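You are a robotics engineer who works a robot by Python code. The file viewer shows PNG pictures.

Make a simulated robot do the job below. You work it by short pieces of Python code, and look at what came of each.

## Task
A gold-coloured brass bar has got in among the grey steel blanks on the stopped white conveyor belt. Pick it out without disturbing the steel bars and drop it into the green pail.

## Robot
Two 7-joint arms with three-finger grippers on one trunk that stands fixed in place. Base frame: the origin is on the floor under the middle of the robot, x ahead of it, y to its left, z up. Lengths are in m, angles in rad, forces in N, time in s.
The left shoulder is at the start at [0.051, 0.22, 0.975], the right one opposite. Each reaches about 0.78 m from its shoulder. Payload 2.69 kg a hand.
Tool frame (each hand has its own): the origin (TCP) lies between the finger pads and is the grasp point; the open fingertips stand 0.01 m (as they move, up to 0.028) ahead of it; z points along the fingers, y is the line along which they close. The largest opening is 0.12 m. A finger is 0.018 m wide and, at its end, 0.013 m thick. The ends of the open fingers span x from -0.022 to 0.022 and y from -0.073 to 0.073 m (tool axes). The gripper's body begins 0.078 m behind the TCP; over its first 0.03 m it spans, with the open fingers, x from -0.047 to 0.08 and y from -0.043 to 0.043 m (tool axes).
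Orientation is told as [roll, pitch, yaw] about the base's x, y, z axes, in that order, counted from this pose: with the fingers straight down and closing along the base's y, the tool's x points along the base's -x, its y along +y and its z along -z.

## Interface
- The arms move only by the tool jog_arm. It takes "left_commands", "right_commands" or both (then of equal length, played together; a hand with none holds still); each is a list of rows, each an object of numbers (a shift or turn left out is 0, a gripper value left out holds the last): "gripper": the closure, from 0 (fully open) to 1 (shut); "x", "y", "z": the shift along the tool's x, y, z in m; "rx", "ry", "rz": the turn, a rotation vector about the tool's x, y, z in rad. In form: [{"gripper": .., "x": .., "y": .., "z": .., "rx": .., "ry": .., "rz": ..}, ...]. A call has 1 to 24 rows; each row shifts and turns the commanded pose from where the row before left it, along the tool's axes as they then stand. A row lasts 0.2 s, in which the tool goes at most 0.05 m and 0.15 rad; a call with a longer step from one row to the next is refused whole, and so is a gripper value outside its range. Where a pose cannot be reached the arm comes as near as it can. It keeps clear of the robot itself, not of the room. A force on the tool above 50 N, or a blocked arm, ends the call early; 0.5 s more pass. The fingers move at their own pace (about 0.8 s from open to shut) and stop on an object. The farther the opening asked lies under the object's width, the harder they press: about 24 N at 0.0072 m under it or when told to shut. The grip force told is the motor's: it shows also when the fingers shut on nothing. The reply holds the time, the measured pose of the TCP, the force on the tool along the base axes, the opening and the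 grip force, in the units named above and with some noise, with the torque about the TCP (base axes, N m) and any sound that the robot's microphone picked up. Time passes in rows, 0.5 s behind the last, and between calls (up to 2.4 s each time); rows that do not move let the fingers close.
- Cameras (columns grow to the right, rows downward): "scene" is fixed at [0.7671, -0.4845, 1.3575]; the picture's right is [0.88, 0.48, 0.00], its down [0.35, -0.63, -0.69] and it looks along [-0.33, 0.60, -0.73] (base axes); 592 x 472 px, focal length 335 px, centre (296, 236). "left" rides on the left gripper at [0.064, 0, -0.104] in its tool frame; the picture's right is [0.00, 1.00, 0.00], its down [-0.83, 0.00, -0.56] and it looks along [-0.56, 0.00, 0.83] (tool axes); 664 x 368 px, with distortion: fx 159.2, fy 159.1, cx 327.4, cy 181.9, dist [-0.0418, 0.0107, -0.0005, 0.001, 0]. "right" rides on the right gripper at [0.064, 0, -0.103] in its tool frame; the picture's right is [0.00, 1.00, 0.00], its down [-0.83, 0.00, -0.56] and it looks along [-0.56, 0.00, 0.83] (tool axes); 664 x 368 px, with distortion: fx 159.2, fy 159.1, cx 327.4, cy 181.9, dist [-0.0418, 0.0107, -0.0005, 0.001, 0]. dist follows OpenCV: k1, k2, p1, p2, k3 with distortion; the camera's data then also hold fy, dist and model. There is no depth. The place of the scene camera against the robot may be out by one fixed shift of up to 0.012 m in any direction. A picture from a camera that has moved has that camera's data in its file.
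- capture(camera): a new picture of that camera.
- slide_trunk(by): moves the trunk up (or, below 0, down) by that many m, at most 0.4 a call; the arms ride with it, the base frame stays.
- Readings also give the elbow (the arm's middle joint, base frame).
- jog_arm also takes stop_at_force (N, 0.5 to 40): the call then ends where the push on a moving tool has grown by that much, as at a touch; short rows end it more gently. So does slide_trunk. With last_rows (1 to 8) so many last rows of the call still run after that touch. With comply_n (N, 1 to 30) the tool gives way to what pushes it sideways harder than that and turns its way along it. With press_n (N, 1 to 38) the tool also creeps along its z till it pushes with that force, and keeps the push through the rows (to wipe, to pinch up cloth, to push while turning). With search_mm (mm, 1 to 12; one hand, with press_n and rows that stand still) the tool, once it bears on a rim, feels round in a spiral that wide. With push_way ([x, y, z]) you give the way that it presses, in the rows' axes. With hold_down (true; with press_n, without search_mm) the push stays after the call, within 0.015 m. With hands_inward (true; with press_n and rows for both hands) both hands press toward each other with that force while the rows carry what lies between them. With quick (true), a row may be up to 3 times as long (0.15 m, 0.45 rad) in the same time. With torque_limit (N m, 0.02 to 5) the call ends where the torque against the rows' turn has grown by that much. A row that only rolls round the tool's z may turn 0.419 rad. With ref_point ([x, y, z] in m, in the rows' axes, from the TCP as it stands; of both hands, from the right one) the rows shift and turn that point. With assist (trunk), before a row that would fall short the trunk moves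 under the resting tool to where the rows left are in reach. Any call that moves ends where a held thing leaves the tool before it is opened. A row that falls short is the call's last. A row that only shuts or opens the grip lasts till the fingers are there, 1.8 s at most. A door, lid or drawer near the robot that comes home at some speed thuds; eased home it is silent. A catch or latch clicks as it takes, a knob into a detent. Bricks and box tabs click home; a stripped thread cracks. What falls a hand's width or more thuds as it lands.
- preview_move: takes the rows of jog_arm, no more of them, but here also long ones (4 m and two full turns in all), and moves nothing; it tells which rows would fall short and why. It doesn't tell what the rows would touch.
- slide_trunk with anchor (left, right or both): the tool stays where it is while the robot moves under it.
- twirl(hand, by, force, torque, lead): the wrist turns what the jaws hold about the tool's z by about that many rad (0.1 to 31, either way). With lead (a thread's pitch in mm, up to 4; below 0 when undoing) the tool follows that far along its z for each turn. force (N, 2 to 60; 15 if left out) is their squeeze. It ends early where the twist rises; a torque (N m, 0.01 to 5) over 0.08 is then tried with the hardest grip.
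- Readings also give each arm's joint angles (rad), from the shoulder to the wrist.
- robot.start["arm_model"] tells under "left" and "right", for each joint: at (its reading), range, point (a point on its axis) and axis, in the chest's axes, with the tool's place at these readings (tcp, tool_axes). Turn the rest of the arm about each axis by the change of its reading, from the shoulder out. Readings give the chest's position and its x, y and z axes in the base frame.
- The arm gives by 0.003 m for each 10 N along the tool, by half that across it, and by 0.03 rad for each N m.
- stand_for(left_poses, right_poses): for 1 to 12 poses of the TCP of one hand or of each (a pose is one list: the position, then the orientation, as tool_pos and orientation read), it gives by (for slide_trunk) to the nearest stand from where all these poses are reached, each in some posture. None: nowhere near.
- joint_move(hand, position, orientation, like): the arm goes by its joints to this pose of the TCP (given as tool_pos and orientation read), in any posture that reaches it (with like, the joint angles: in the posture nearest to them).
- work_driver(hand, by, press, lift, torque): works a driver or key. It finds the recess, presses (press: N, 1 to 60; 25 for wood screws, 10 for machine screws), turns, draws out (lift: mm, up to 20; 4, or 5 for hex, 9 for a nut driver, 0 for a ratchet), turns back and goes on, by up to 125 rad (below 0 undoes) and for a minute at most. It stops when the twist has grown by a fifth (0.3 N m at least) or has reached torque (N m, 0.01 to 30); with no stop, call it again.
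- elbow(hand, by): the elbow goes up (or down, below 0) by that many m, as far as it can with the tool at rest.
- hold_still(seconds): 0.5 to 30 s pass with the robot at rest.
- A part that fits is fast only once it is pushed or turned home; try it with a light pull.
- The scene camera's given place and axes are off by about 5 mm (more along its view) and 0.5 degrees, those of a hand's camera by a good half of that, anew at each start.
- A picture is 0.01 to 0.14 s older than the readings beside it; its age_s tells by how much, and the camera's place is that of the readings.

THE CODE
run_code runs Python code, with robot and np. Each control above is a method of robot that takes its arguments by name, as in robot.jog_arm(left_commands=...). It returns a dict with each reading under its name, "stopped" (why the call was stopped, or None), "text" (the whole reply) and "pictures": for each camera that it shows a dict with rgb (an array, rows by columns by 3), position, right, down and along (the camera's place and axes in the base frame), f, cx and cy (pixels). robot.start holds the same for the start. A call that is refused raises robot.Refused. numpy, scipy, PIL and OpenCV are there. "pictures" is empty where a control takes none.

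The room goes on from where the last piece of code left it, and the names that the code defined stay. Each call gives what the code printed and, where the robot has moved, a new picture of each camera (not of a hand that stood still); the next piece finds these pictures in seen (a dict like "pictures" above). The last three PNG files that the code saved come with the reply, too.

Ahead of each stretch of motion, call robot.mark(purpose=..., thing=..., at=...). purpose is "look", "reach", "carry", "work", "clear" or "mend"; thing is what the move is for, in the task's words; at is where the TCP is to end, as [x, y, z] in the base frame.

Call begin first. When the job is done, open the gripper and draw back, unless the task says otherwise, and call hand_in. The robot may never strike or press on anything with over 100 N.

Request:
begin()

```text
The code runs in /workdir/runs/start0.
t: 0.0
left_tool_pos: [0.3623, 0.4297, 0.9659]
left_orientation: [0.0, -0.002, 0.0]
left_ft_force: [0.7, -0.2, -0.1]
left_moment: [-0.01, 0.0, 0.02]
left_gripper_width: 0.1201
left_grasp_force: 0.1
left_joint angles: [2.96, -0.183, -1.14, 1.606, 0.656, -1.426, -1.14]
left_elbow: [0.2341, 0.1922, 1.1997]
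right_tool_pos: [0.343, -0.0269, 1.0493]
right_orientation: [0.0, 0.0, 0.0]
right_ft_force: [-0.6, 0.1, -0.7]
right_moment: [0.0, 0.02, 0.0]
right_gripper_width: 0.1198
right_grasp_force: 0.1
right_joint angles: [2.96, 0.243, 1.368, 1.452, -0.682, -1.731, 1.189]
right_elbow: [0.2307, -0.2612, 1.2045]
trunk travel left (down, up): [-0.346, 0.091]
chest position: [0.033, -0.0002, 0.9845]
chest axes: [[0.8976, 0.0002, -0.4409], [-0.0002, 1.0, 0.0], [0.4409, 0.0001, 0.8976]]
at 0 s; pictures: scene, right, left
```

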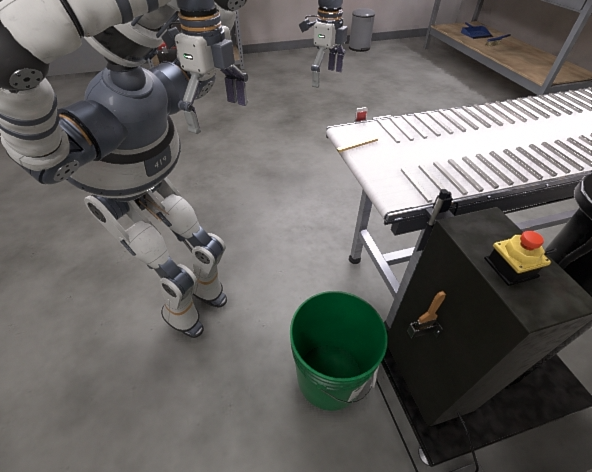

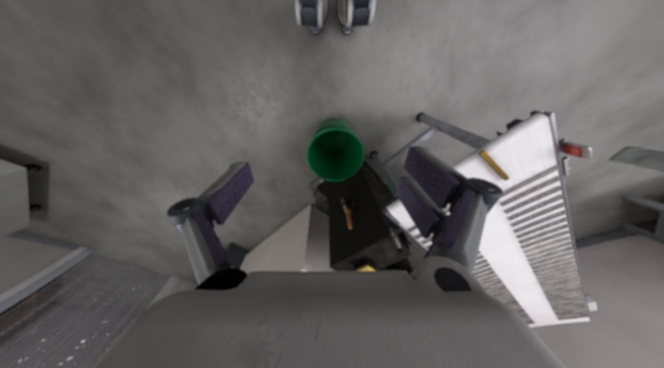

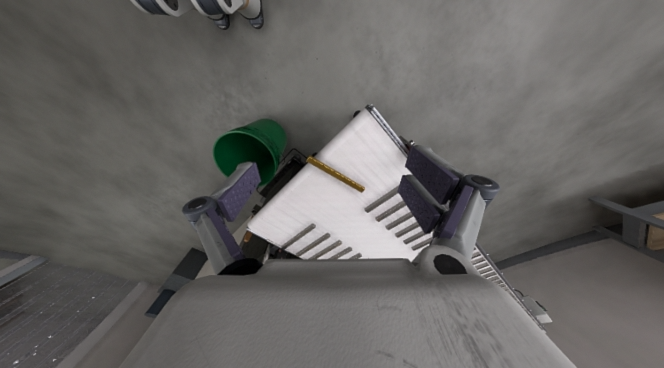

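```python
from PIL import Image
import cv2
P=robot.start['pictures']
for k,v in P.items():
    print(k,{a:b for a,b in v.items() if a!='rgb'})
def crop(p,box,s,name):
    im=Image.fromarray(np.asarray(p['rgb']).astype(np.uint8)).crop(box)
    im=im.resize((im.width*s,im.height*s),Image.BICUBIC); im.save(name)
crop(P['scene'],(310,90,450,230),7,'a.png')
crop(P['left'],(280,100,420,240),7,'b.png')
crop(P['right'],(440,100,580,240),7,'c.png')
print(robot.start['arm_model'])
print(robot.start.keys())
```

```text
scene {'position': array([ 0.7671, -0.4845,  1.3575]), 'right': array([0.875 , 0.4841, 0.    ]), 'down': array([ 0.3513, -0.6349, -0.6882]), 'along': array([-0.3332,  0.6021, -0.7256]), 'f': 335.3, 'cx': 296.0, 'cy': 236.0, 'age_s': 0.031}
right {'position': array([ 0.2785, -0.0275,  1.1507]), 'right': array([-4.9e-03,  1.0e+00, -6.0e-04]), 'down': array([0.8308, 0.0045, 0.5564]), 'along': array([ 0.5564,  0.0023, -0.8309]), 'f': 159.2, 'cx': 327.4, 'cy': 181.9, 'fy': 159.1, 'dist': array([-0.0418,  0.0107, -0.0005,  0.001 ,  0.    ]), 'model': 'radial', 'age_s': 0.022}
left {'position': array([0.2967, 0.4293, 1.0679]), 'right': array([0.005, 1.   , 0.002]), 'down': array([ 0.8298, -0.0052,  0.5581]), 'along': array([ 0.5581, -0.0012, -0.8298]), 'f': 159.2, 'cx': 327.4, 'cy': 181.9, 'fy': 159.1, 'dist': array([-0.0418,  0.0107, -0.0005,  0.001 ,  0.    ]), 'model': 'radial', 'age_s': 0.048}
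{'left': {'at': [2.96008, -0.18343, -1.14022, 1.60553, 0.65555, -1.42681, -1.1404], 'range': [[-1.15192, 2.96706], [-0.40143, 2.56563], [-2.56563, 2.56563], [0.03491, 2.51327], [-2.86234, 2.86234], [-2.00713, 2.00713], [-3.00197, 3.00197]], 'point': [[0.02, 0.1542, 0.0], [0.02, 0.2202, 0.0], [0.0355, 0.2043, 0.0845], [0.0842, 0.1924, 0.2841], [0.127, 0.2654, 0.3162], [0.2063, 0.4298, 0.3261], [0.2306, 0.4298, 0.2768]], 'axis': [[0.0, -1.0, 0.0], [-0.9836, 0.0, 0.1806], [-0.1776, 0.1825, -0.967], [-0.88, 0.4104, 0.239], [-0.434, -0.8993, -0.0541], [0.8151, -0.4176, 0.4015], [-0.442, -0.0003, 0.897]], 'slides': [False, False, False, False, False, False, False], 'tcp': [0.3037, 0.4299, 0.1284], 'tool_axes': [[-0.897, 0.0003, -0.442], [0.0001, 1.0, 0.0004], [0.442, 0.0003, -0.897]]}, 'right': {'at': [2.96008, 0.2433, 1.36781, 1.45246, -0.68312, -1.73189, 1.18857], 'range': [[-1.15192, 2.96706], [-0.40143, 2.56563], [-2.56563, 2.56563], [0.03491, 2.51327], [-2.86234, 2.86234], [-2.00713, 2.00713], [-3.00197, 3.00197]], 'point': [[0.02, -0.1542, 0.0], [0.02, -0.2202, 0.0], [0.0353, -0.2413, 0.0834], [0.0779, -0.2635, 0.2835], [0.1043, -0.1947, 0.3361], [0.1518, -0.0273, 0.3922], [0.1761, -0.0273, 0.3429]], 'axis': [[0.0, -1.0, 0.0], [0.9836, 0.0, -0.1806], [0.1753, -0.2409, 0.9546], [-0.9546, 0.1956, 0.2246], [0.2599, 0.9155, 0.307], [0.8323, -0.3736, 0.4095], [0.4416, 0.0004, -0.8972]], 'slides': [False, False, False, False, False, False, False], 'tcp': [0.2492, -0.0272, 0.1945], 'tool_axes': [[-0.8972, 0.0006, -0.4416], [0.0003, 1.0, 0.0006], [0.4416, 0.0004, -0.8972]]}}
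dict_keys(['stopped', 'text', 't', 'left_tool_pos', 'left_orientation', 'left_ft_force', 'left_moment', 'left_gripper_width', 'left_grasp_force', 'left_joint angles', 'left_elbow', 'right_tool_pos', 'right_orientation', 'right_ft_force', 'right_moment', 'right_gripper_width', 'right_grasp_force', 'right_joint angles', 'right_elbow', 'trunk travel left (down, up)', 'chest position', 'chest axes', 'pictures', 'arm_model'])
at 0 s; pictures: a.png, b.png, c.png
```

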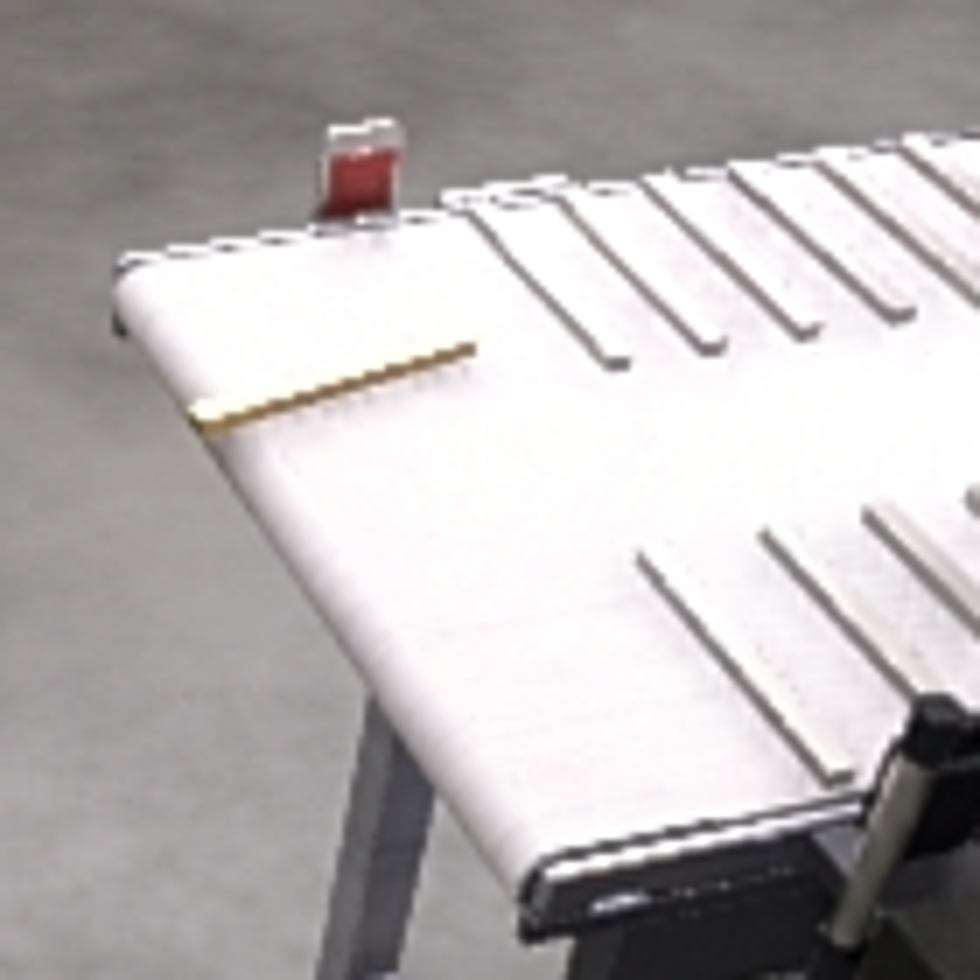

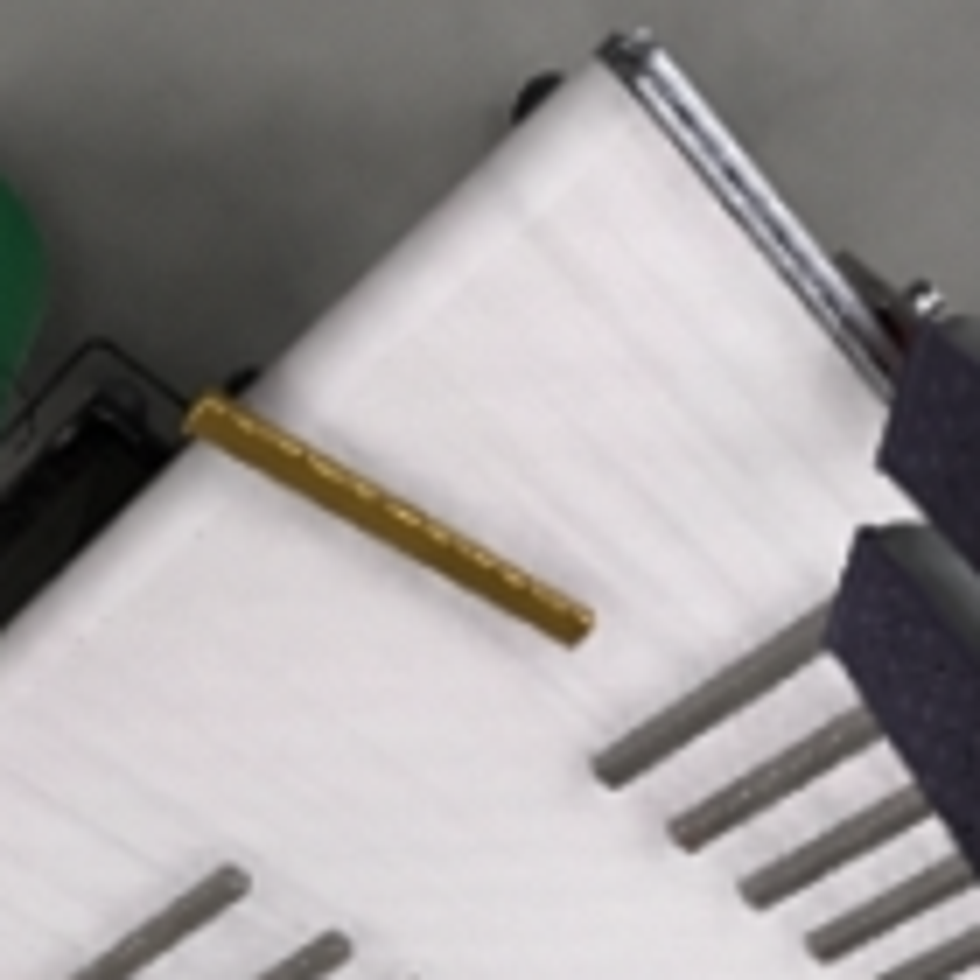

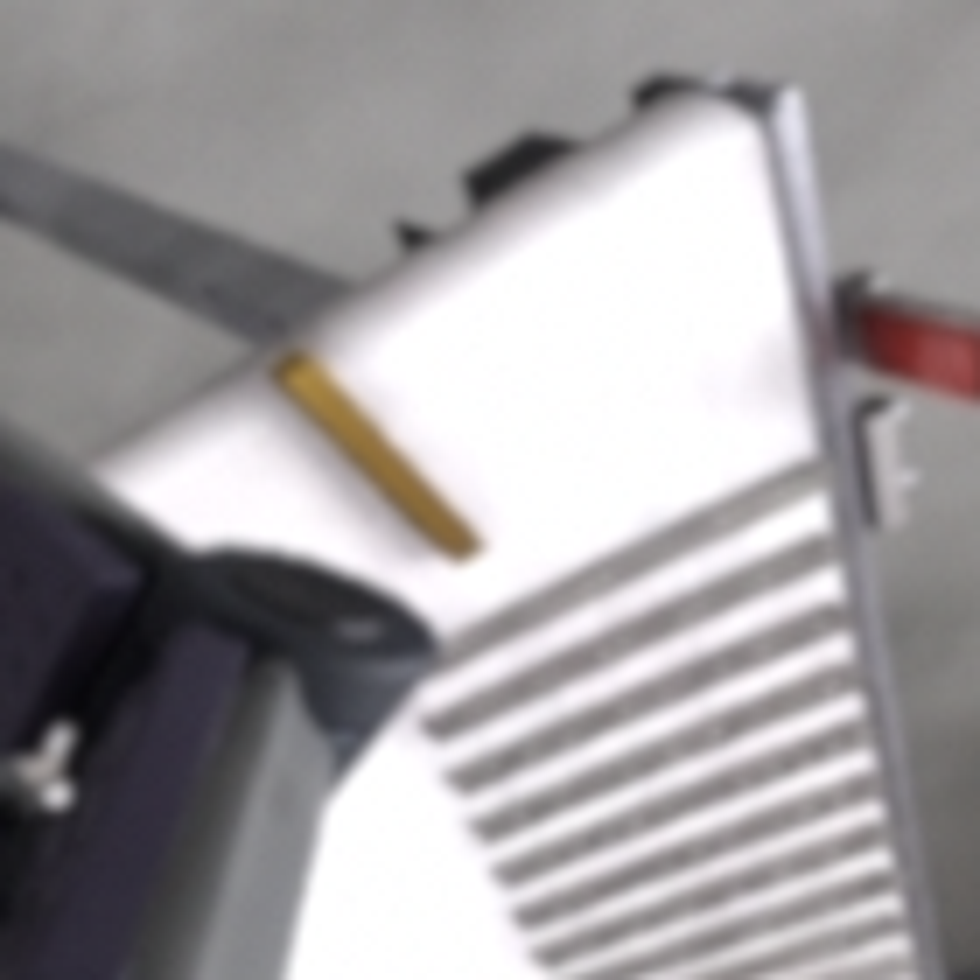

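```python
def ray(p,u,v):
    if 'dist' in p:
        K=np.array([[p['f'],0,p['cx']],[0,p['fy'],p['cy']],[0,0,1]])
        x,y=cv2.undistortPointsIter(np.array([[[u,v]]],float),K,np.array(p['dist']),None,None,(3,100,1e-9))[0,0]
    else: x,y=(u-p['cx'])/p['f'],(v-p['cy'])/p['f']
    d=x*np.array(p['right'])+y*np.array(p['down'])+np.array(p['along'])
    return np.array(p['position']),d/np.linalg.norm(d)
def proj(p,X):
    X=np.atleast_2d(X)-p['position']
    c=np.stack([X@p['right'],X@p['down'],X@p['along']],1)
    K=np.array([[p['f'],0,p['cx']],[0,p.get('fy',p['f']),p['cy']],[0,0,1]])
    return cv2.projectPoints(c,np.zeros(3),np.zeros(3),K,np.array(p.get('dist',np.zeros(5)),float))[0][:,0]
def tri(rs):
    A=sum(np.eye(3)-np.outer(d,d) for o,d in rs); b=sum((np.eye(3)-np.outer(d,d))@o for o,d in rs)
    X=np.linalg.solve(A,b)
    return X,[round(float(np.linalg.norm(np.cross(X-o,d))),4) for o,d in rs]
def onz(p,u,v,z):
    o,d=ray(p,u,v); return o+d*(z-o[2])/d[2]
def cr(k,x,y):
    o={'scene':(310,90),'left':(280,100),'right':(440,100)}[k]
    return ray(P[k],o[0]+x/7-.5,o[1]+y/7-.5)
np.set_printoptions(precision=4,suppress=True)
for n,pts in dict(A=[(198,412),(198,412),(288,364)],B=[(470,338),(586,632),(470,553)]).items():
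    rs=[cr(k,*q) for k,q in zip(['scene','left','right'],pts)]
    print(n,tri(rs),tri(rs[1:]),tri(rs[:2]))
print('steel1',tri([cr('scene',619,358),cr('left',602,778)]))
print('steel2',tri([cr('scene',712,343),cr('left',678,840),cr('right',428,728)]))
print('steelR',tri([cr('scene',650,548),cr('left',240,875)]))
crop(P['scene'],(270,270,410,420),6,'a.png')
crop(P['left'],(200,100,310,210),8,'b.png')
crop(P['right'],(280,100,390,210),8,'c.png')
```

```text
A (array([0.4359, 0.3858, 0.7738]), [0.009, 0.0037, 0.011]) (array([0.4424, 0.3873, 0.7581]), [0.0016, 0.0016]) (array([0.4333, 0.3904, 0.7811]), [0.0001, 0.0001])
B (array([0.5192, 0.5098, 0.7727]), [0.0076, 0.0023, 0.0087]) (array([0.527 , 0.5153, 0.759 ]), [0.0009, 0.0009]) (array([0.5166, 0.512 , 0.7779]), [0.0025, 0.0025])
steel1 (array([0.5833, 0.5264, 0.7781]), [0.0034, 0.0034])
steel2 (array([0.6198, 0.5579, 0.772 ]), [0.0094, 0.0022, 0.0102])
steelR (array([0.6388, 0.3925, 0.7739]), [0.0034, 0.0034])
at 0 s; pictures: a.png, b.png, c.png
```

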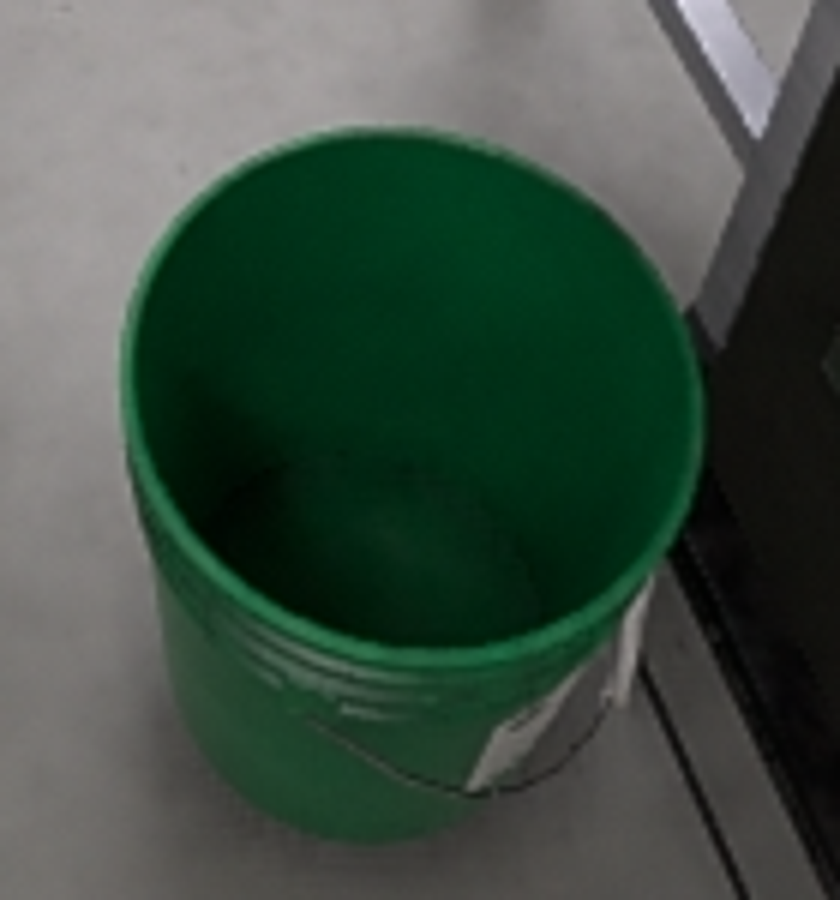

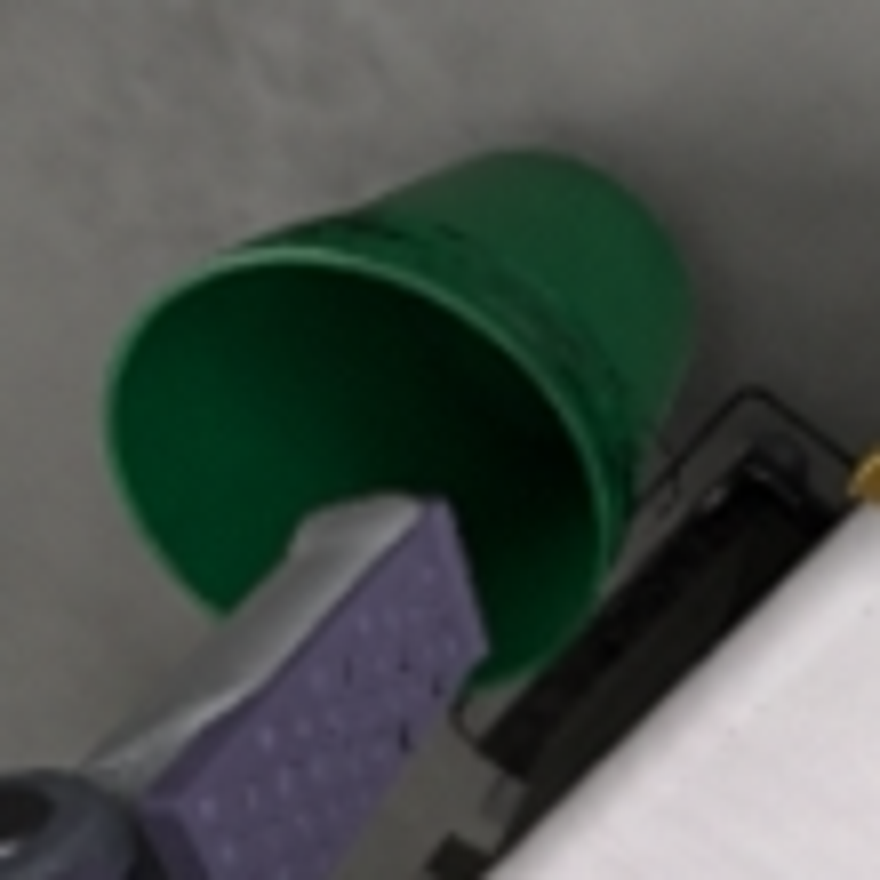

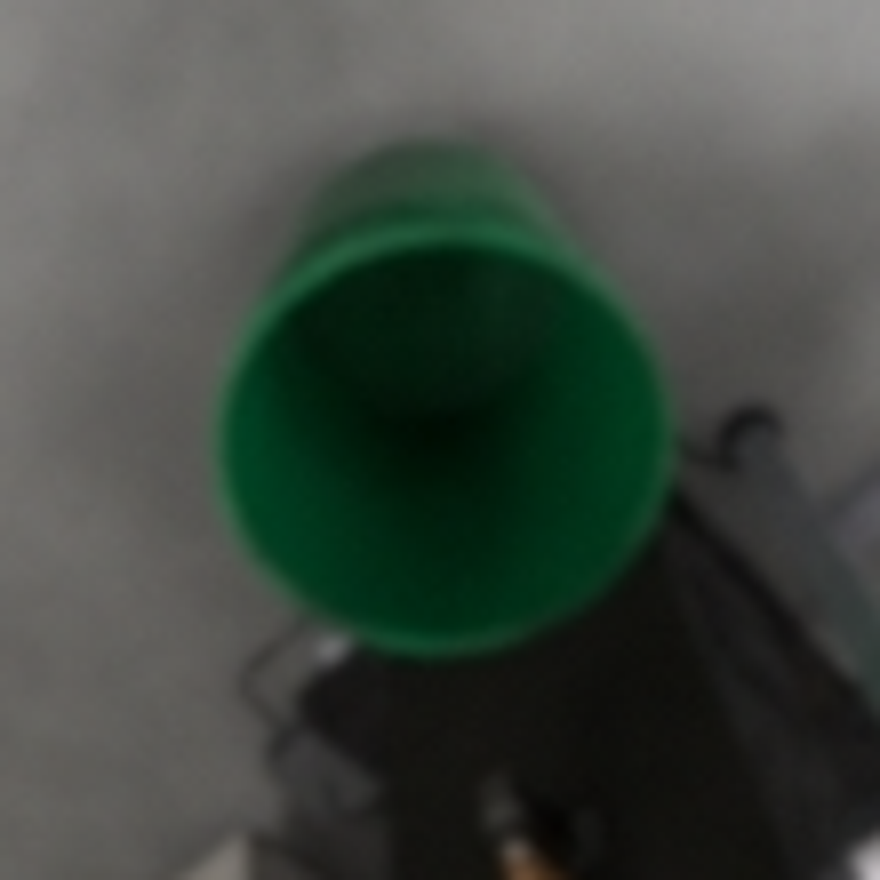

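```python
from scipy.optimize import least_squares
rim={'scene':[(270+x/6-.5,270+y/6-.5) for x,y in [(380,128),(122,370),(703,410),(440,664),(200,570),(610,215),(215,185),(640,585)]],
'left':[(200+x/8-.5,100+y/8-.5) for x,y in [(105,420),(300,250),(607,540),(500,340),(160,300),(165,560)]],
'right':[(280+x/8-.5,100+y/8-.5) for x,y in [(215,450),(450,228),(675,430),(440,657),(280,595),(610,290)]]}
def f(q):
    return [np.linalg.norm(onz(P[k],u,v,q[2])[:2]-q[:2])-q[3] for k in rim for u,v in rim[k]]
r=least_squares(f,[.6,0,.37,.15]);print(r.x,np.abs(r.fun).max())
crop(P['scene'],(370,160,592,400),4,'a.png')
crop(P['right'],(230,130,450,290),5,'b.png')
crop(P['left'],(130,120,350,320),5,'c.png')
```

```text
[0.6388 0.0239 0.3814 0.1507] 0.010251389748586442
at 0 s; pictures: a.png, b.png, c.png
```

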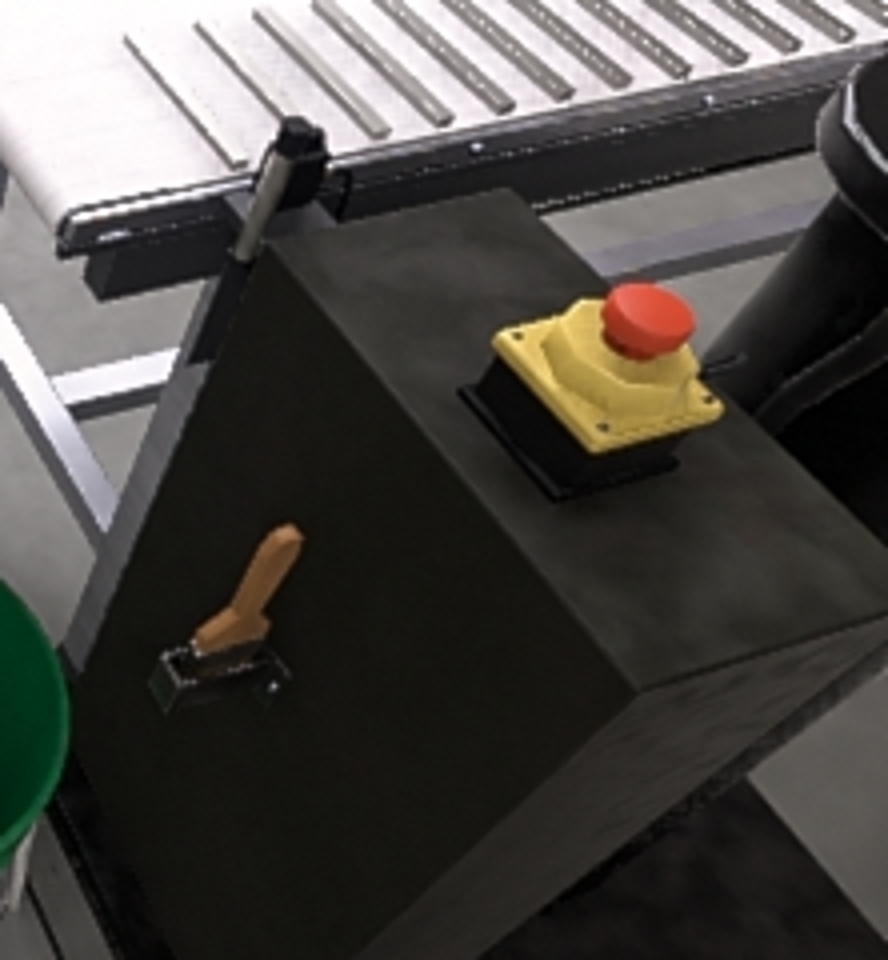

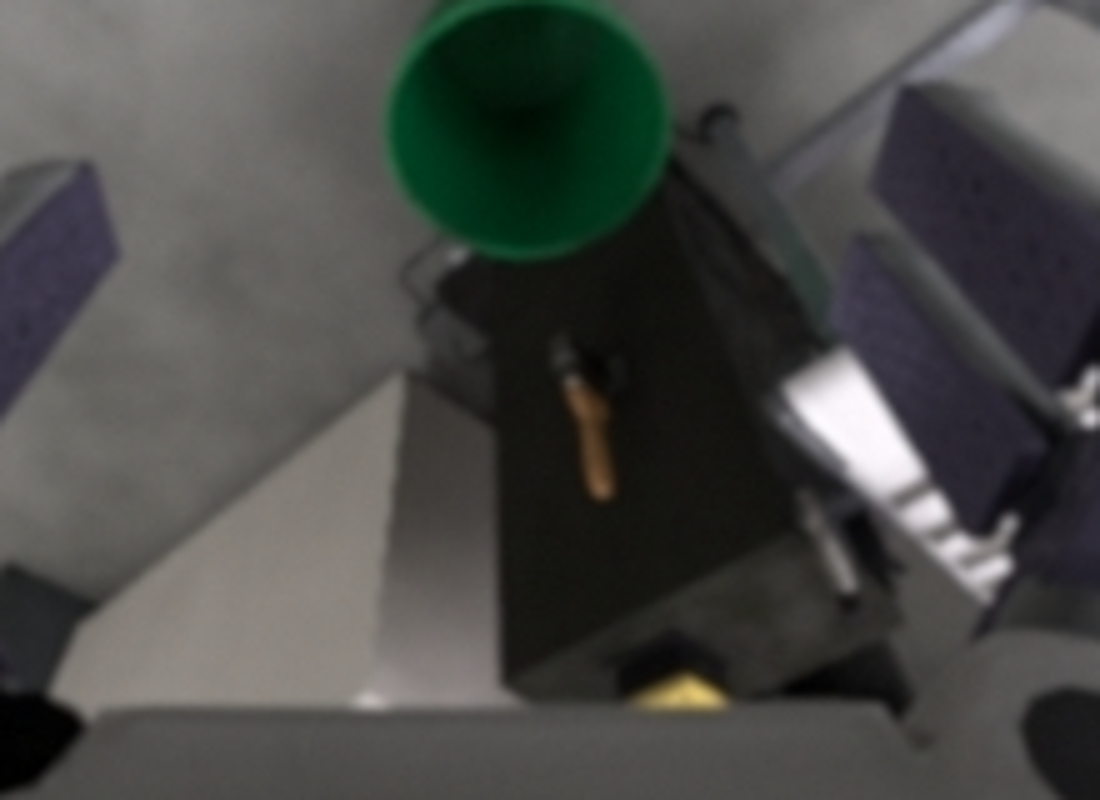

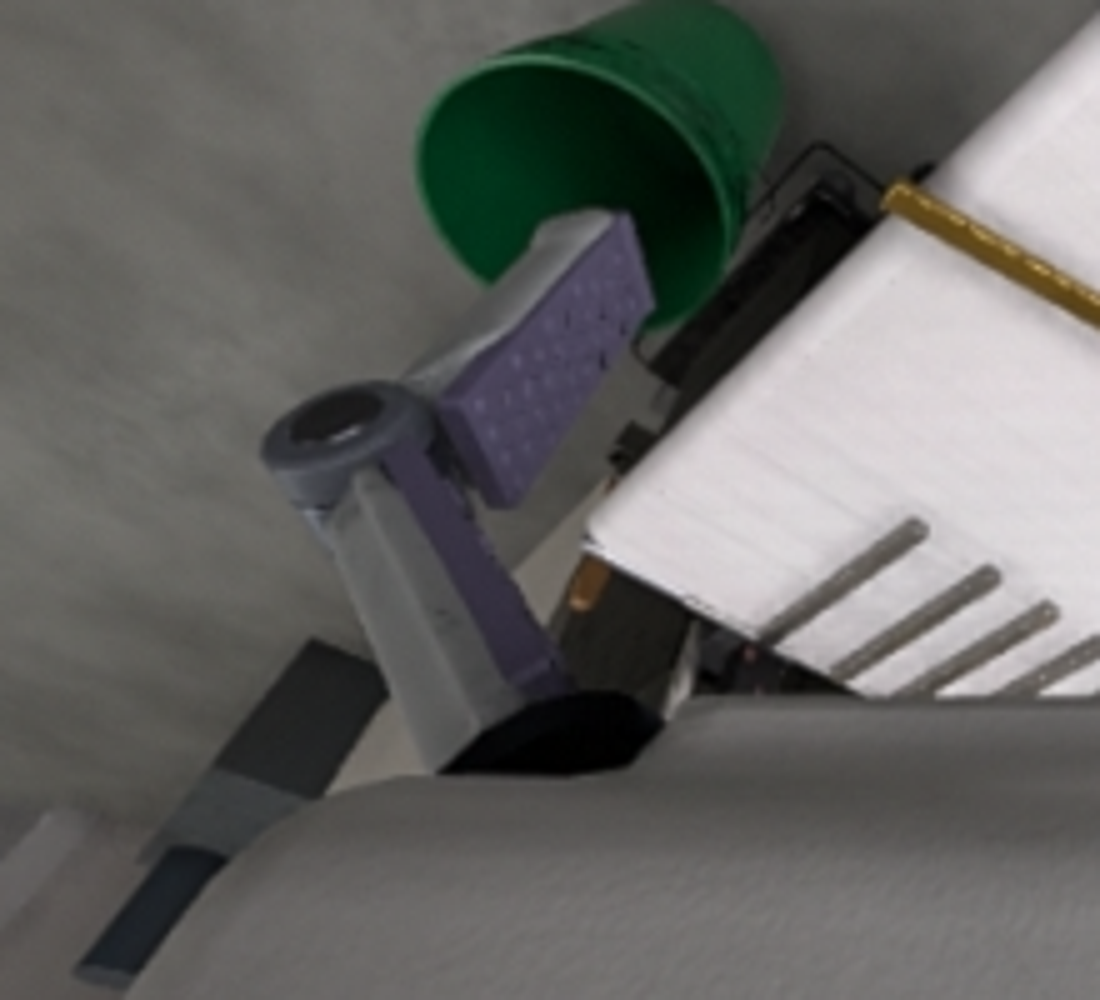

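```python
S=lambda x,y:ray(P['scene'],370+x/4-.5,160+y/4-.5)
Rr=lambda x,y:ray(P['right'],230+x/5-.5,130+y/5-.5)
L=lambda x,y:ray(P['left'],130+x/5-.5,120+y/5-.5)
print('lever top',tri([S(288,530),Rr(602,495),L(578,602)]))
print('lever base',tri([S(170,680),Rr(562,350)]))
print('cab near top',tri([S(638,693),Rr(503,685)]))
print('cab far top',tri([S(270,243),Rr(800,530)]))
print('belt corner',tri([S(65,222),Rr(782,395),L(590,540)]))
print('sensor',tri([S(297,125),Rr(850,603)]))
from scipy.spatial.transform import Rotation as Rot
R0=np.diag([-1.,1,-1])
def Rof(o): return Rot.from_euler('xyz',o).as_matrix()@R0
for yaw in (0.98,-2.16):
    print(robot.stand_for(left_poses=[[.48,.45,.78,0,0,yaw]])['text'])
for z in (.7,.6,.5,.45,.4):
  for o in ([0,0,.98],[0,0,0],[0,-.4,0]):
    print(z,o,robot.stand_for(left_poses=[[.62,.03,z]+o])['text'])
```

```text
lever top (array([0.8533, 0.0852, 0.6701]), [0.006, 0.008, 0.0051])
lever base (array([0.8258, 0.0564, 0.5085]), [0.0071, 0.0071])
cab near top (array([ 1.0037, -0.0093,  0.7701]), [0.004, 0.004])
cab far top (array([0.7809, 0.2137, 0.7711]), [0.0056, 0.0056])
belt corner (array([0.6627, 0.1862, 0.7544]), [0.0075, 0.0128, 0.0072])
sensor (array([0.7685, 0.2254, 0.8459]), [0.011, 0.011])
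by: 0.0
by: 0.0
0.7 [0, 0, 0.98] by: None
0.7 [0, 0, 0] by: None
0.7 [0, -0.4, 0] by: -0.2
0.6 [0, 0, 0.98] by: None
0.6 [0, 0, 0] by: None
0.6 [0, -0.4, 0] by: -0.2
0.5 [0, 0, 0.98] by: None
0.5 [0, 0, 0] by: None
0.5 [0, -0.4, 0] by: -0.3
0.45 [0, 0, 0.98] by: -0.3
0.45 [0, 0, 0] by: -0.3
0.45 [0, -0.4, 0] by: -0.3
0.4 [0, 0, 0.98] by: None
0.4 [0, 0, 0] by: None
0.4 [0, -0.4, 0] by: -0.3
at 0 s; pictures: scene
```

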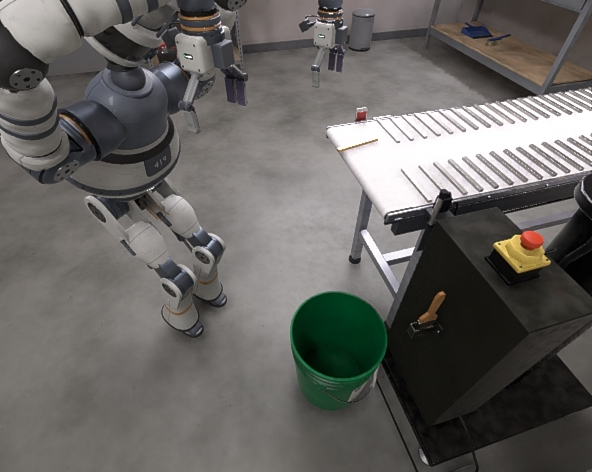

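```python
from scipy.spatial.transform import Slerp
def rows_from(poses,grip=None):
    rows=[]
    for i in range(1,len(poses)):
        (p0,Ra),(p1,Rb)=poses[i-1],poses[i]
        d=Ra.T@(np.array(p1)-np.array(p0)); w=Rot.from_matrix(Ra.T@Rb).as_rotvec()
        r=dict(zip(['x','y','z','rx','ry','rz'],map(float,[*d,*w])))
        if grip is not None: r['gripper']=float(grip if np.isscalar(grip) else grip[i-1])
        rows.append(r)
    return rows
def ease(n):
    t=np.linspace(0,1,n+1); return .5-.5*np.cos(np.pi*t)
def line(p0,Ra,p1,Rb,n):
    sl=Slerp([0,1],Rot.from_matrix([Ra,Rb]))
    return [(np.array(p0)+(np.array(p1)-np.array(p0))*s,sl(s).as_matrix()) for s in ease(n)]
def cur(r): return np.array(r['left_tool_pos']),Rof(r['left_orientation'])
last=robot.start
for z in (.76,.77,.78):
    A=onz(P['left'],280+198/7-.5,100+412/7-.5,z);B=onz(P['left'],280+586/7-.5,100+632/7-.5,z)
    print(z,(A+B)/2,np.linalg.norm(B-A),np.arctan2(*(B-A)[1::-1]))
rows=rows_from(line(*cur(last),[.481,.451,.85],Rof([0,0,.98]),12),grip=np.linspace(.1,.68,12))
print(robot.preview_move(left_commands=rows+[{'z':.03},{'z':.03},{'z':.02}])['text'])
```

```text
0.76 [0.4853 0.4514 0.76  ] 0.15294041158033334 0.988889407707926
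0.77 [0.4792 0.4507 0.77  ] 0.14797320107106626 0.988889407707926
0.78 [0.4731 0.45   0.78  ] 0.14300599056179905 0.9888894077079263
every row is in reach
at 0 s; pictures: scene
```

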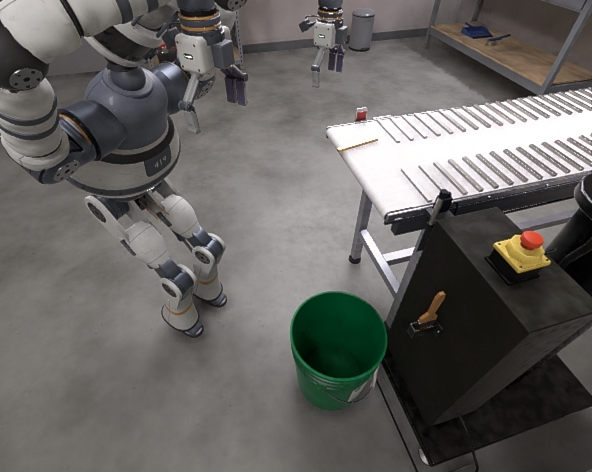

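```python
tgt=np.array([.481,.451,.845]); Rg=Rof([0,0,.988])
rows=rows_from(line(*cur(last),tgt,Rg,12),grip=np.linspace(.1,.68,12))
robot.mark(purpose='reach',thing='brass bar',at=tgt.tolist())
last=robot.jog_arm(left_commands=rows); print(last['text'])
H1=robot.capture(camera='left')['pictures']['left']
crop(H1,(220,80,440,280),5,'a.png')
S1=robot.capture(camera='scene')['pictures']['scene']
crop(S1,(300,50,440,190),7,'b.png')
```

```text
t: 2.9
left_tool_pos: [0.4797, 0.4497, 0.8434]
left_orientation: [0.001, 0.0, 0.99]
left_ft_force: [0.7, 1.2, 0.5]
left_moment: [-0.02, -0.01, 0.01]
left_gripper_width: 0.0388
left_grasp_force: 0.1
left_joint angles: [2.428, -0.056, -1.251, 1.192, 1.089, -1.464, -0.054]
left_elbow: [0.3252, 0.2328, 1.0815]
right_tool_pos: [0.3429, -0.0268, 1.0494]
right_orientation: [0.0, -0.002, 0.0]
right_ft_force: [-0.3, 0.4, 0.0]
right_moment: [0.0, 0.01, 0.0]
right_gripper_width: 0.1198
right_grasp_force: 0.0
right_joint angles: [2.96, 0.243, 1.368, 1.452, -0.682, -1.733, 1.189]
right_elbow: [0.2307, -0.2612, 1.2045]
left joints allow a turn about the tool's z of: [3.84, -3.142]
trunk travel left (down, up): [-0.346, 0.091]
chest position: [0.033, -0.0002, 0.9843]
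chest axes: [[0.8974, 0.0, -0.4411], [0.0, 1.0, 0.0], [0.4411, 0.0, 0.8974]]
at 3 s; pictures: scene, left, a.png, b.png
```

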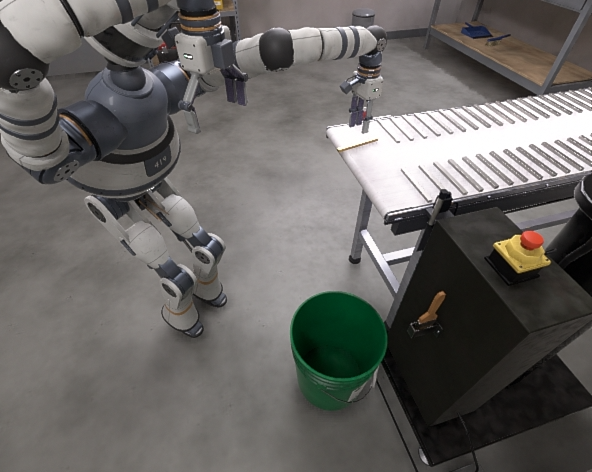

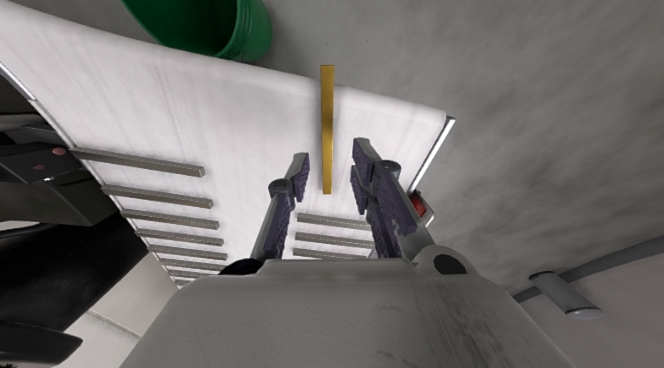

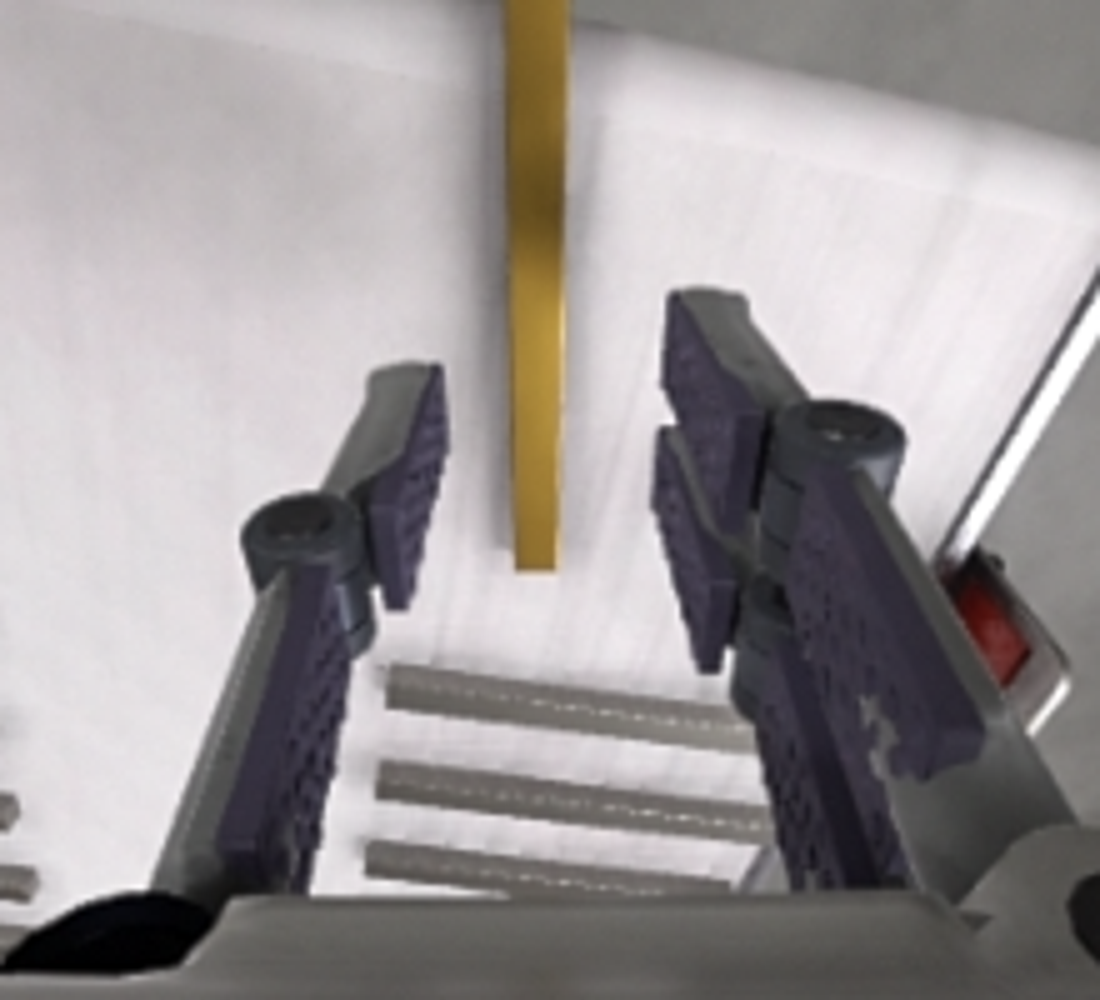

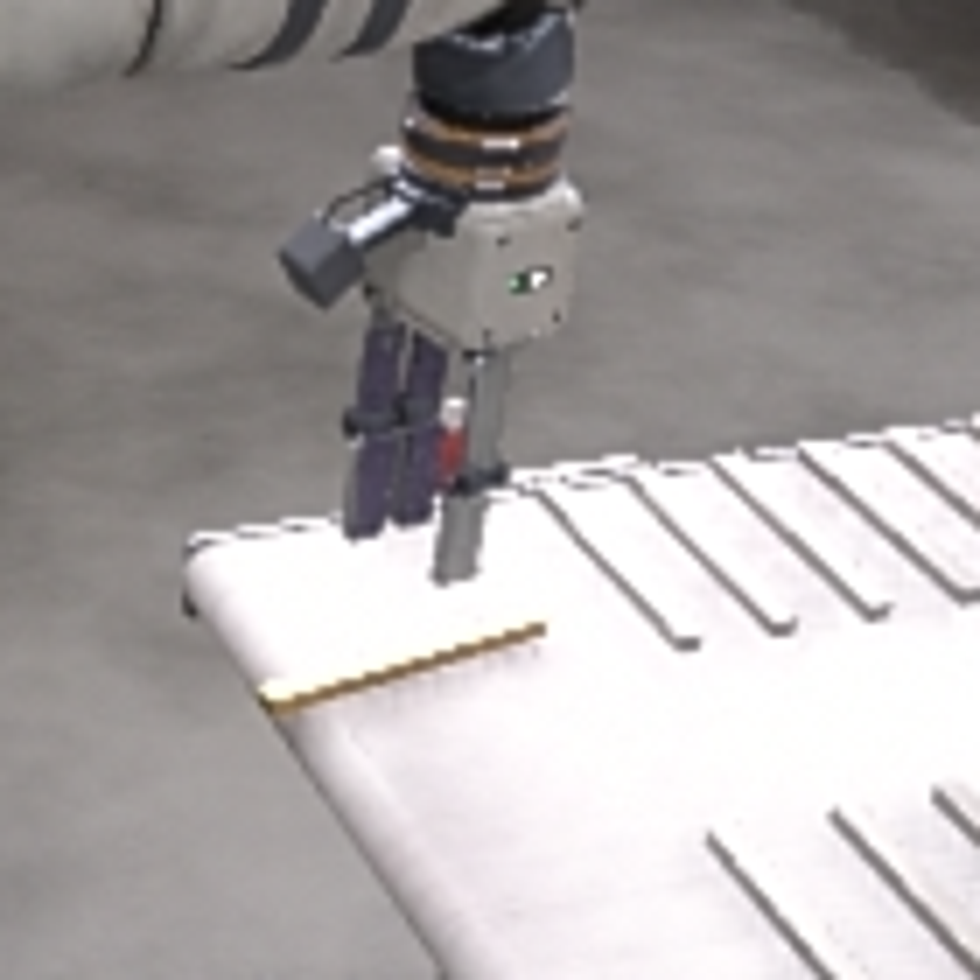

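```python
crop(H1,(300,50,360,110),12,'a.png')
print({a:b for a,b in H1.items() if a!='rgb'})
im=np.asarray(H1['rgb']).astype(float); g=im[...,0]-im[...,2]
print(g[60:72,327]);print(g[188:200,327]);print(g[68,316:338]);print(g[190,316:338])
A,e=tri([cr('left',198,412),ray(H1,326.9,65.3)]);print(A,e)
B,e=tri([cr('left',586,632),ray(H1,326.7,193.6)]);print(B,e)
print((A+B)/2,np.linalg.norm(B-A))
print(tri([cr('left',602,778),ray(H1,220+388/5-.5,80+690/5-.5)]))
p,Rc=cur(last)
for z in (.765,.77,.775):
    a=onz(H1,326.9,65.3,z);b=onz(H1,326.7,193.6,z);print(z,Rc.T@(a-p),Rc.T@(b-p),(a+b)/2, np.linalg.norm(onz(H1,320.7,68,z)-onz(H1,333.2,68,z)))
# fingertips in tool frame
def tipray(Pp,r,u,v,y):
    o,d=ray(Pp,u,v);p,Rc=cur(r);o=Rc.T@(o-p);d=Rc.T@d
    return o+d*(y-o[1])/d[1]
def tipx(Pp,r,u,v,x):
    o,d=ray(Pp,u,v);p,Rc=cur(r);o=Rc.T@(o-p);d=Rc.T@d
    return o+d*(x-o[0])/d[0]
for (x,y),xx in [((441,365),.009),((451,440),-.009),((668,293),.022),((652,497),-.022)]:
    print(tipx(H1,last,220+x/5-.5,80+y/5-.5,xx))
for (x,y),xx in [((630,212),.009),((655,305),-.009)]:
    print(tipx(P['left'],robot.start,130+x/5-.5,120+y/5-.5,xx))
```

```text
{'position': array([0.446 , 0.3949, 0.9487]), 'right': array([-0.8338,  0.5521,  0.0011]), 'down': array([0.4595, 0.6928, 0.5558]), 'along': array([ 0.306 ,  0.4638, -0.8314]), 'f': 159.2, 'cx': 327.4, 'cy': 181.9, 'fy': 159.1, 'dist': array([-0.0418,  0.0107, -0.0005,  0.001 ,  0.    ]), 'model': 'radial', 'age_s': 0.042}
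[ 5.  4.  5. 11. 29. 57. 80. 91. 92. 91. 91. 90.]
[98. 98. 97. 96. 90. 71. 41. 15.  5.  1.  1.  1.]
[ 4.  5.  6. 14. 34. 60. 80. 89. 91. 92. 91. 92. 93. 93. 94. 95. 89. 72.
 44. 21.  9.  6.]
[ 3.  3.  2.  2.  3.  8. 26. 57. 83. 94. 97. 97. 98. 98. 90. 66. 31.  9.
  2.  2.  1.  1.]
[0.4411 0.3874 0.7643] [0.0007, 0.0007]
[0.5264 0.5152 0.7622] [0.0007, 0.0007]
[0.4838 0.4513 0.7633] 0.15367511707805884
(array([0.5943, 0.5291, 0.7635]), [0.0006, 0.0006])
0.765 [ 0.0739 -0.0023  0.0784] [-0.079  -0.0034  0.0784] [0.4834 0.4503 0.765 ] 0.011883933859642063
0.77 [ 0.0737 -0.0023  0.0734] [-0.0751 -0.0033  0.0734] [0.4824 0.4488 0.77  ] 0.01156047349329364
0.775 [ 0.0734 -0.0023  0.0684] [-0.0712 -0.0033  0.0684] [0.4814 0.4473 0.775 ] 0.011237013126945215
[ 0.009  -0.0191  0.0235]
[-0.009  -0.0191  0.0294]
[0.022  0.019  0.0222]
[-0.022   0.0204  0.0291]
[ 0.009  -0.0578  0.0113]
[-0.009  -0.0582  0.0117]
at 3 s; pictures: a.png
```

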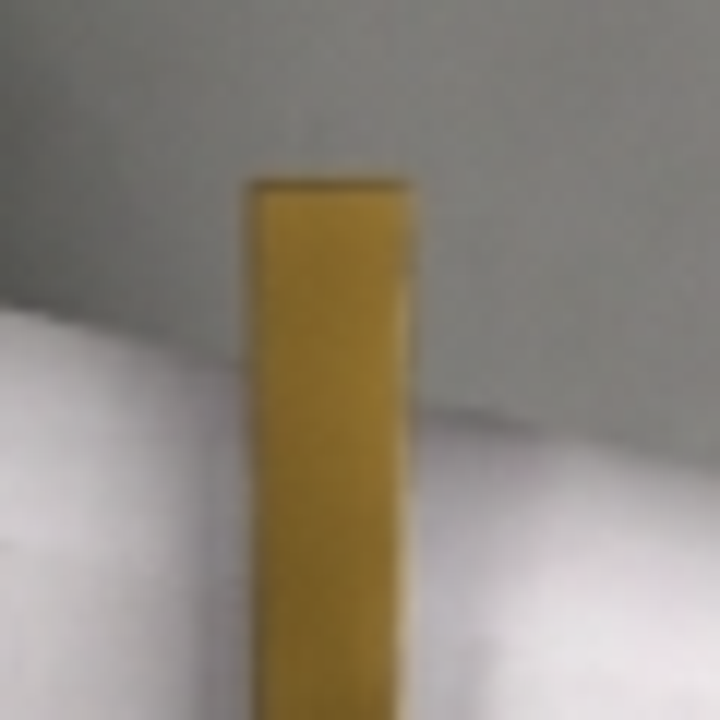

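```python
robot.mark(purpose='reach',thing='brass bar',at=[.4835,.4505,.787])
rows=rows_from(line(*cur(last),[.4835,.4505,.799],Rof([0,0,.985]),4),grip=.74)
last=robot.jog_arm(left_commands=rows); print(last['left_tool_pos'],last['left_ft_force'],last['stopped'])
if last['stopped'] is None and abs(last['left_ft_force'][2])<3:
    last=robot.jog_arm(left_commands=[{'z':.0015}]*14,stop_at_force=3)
print(last['text'])
H2=robot.capture(camera='left')['pictures']['left']
crop(H2,(250,80,410,240),6,'a.png')
```

```text
[0.4856, 0.4515, 0.7993] [0.7, -0.4, 0.0] None
t: 6.5
left_tool_pos: [0.4847, 0.4519, 0.789]
left_orientation: [0.0, 0.0, 0.984]
left_ft_force: [0.8, -0.6, 0.3]
left_moment: [0.02, 0.0, 0.03]
left_gripper_width: 0.0318
left_grasp_force: 0.0
left_joint angles: [2.347, -0.045, -1.175, 1.216, 1.127, -1.346, -0.073]
left_elbow: [0.3328, 0.2325, 1.0578]
right_tool_pos: [0.3429, -0.0269, 1.0493]
right_orientation: [0.0, 0.0, 0.0]
right_ft_force: [0.1, 0.8, -0.5]
right_moment: [0.01, 0.0, 0.01]
right_gripper_width: 0.1198
right_grasp_force: 0.0
right_joint angles: [2.96, 0.243, 1.368, 1.452, -0.682, -1.733, 1.189]
right_elbow: [0.2307, -0.2612, 1.2045]
left joints allow a turn about the tool's z of: [4.014, -3.142]
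trunk travel left (down, up): [-0.346, 0.092]
chest position: [0.033, -0.0002, 0.9843]
chest axes: [[0.8974, 0.0, -0.4412], [0.0, 1.0, 0.0], [0.4412, 0.0, 0.8974]]
stopped in row 10 (left hand): the force on the tool changed by as much as was asked; the commanded pose now lies on the row's line, as far along as the tool got
at 7 s; pictures: scene, left, a.png
```

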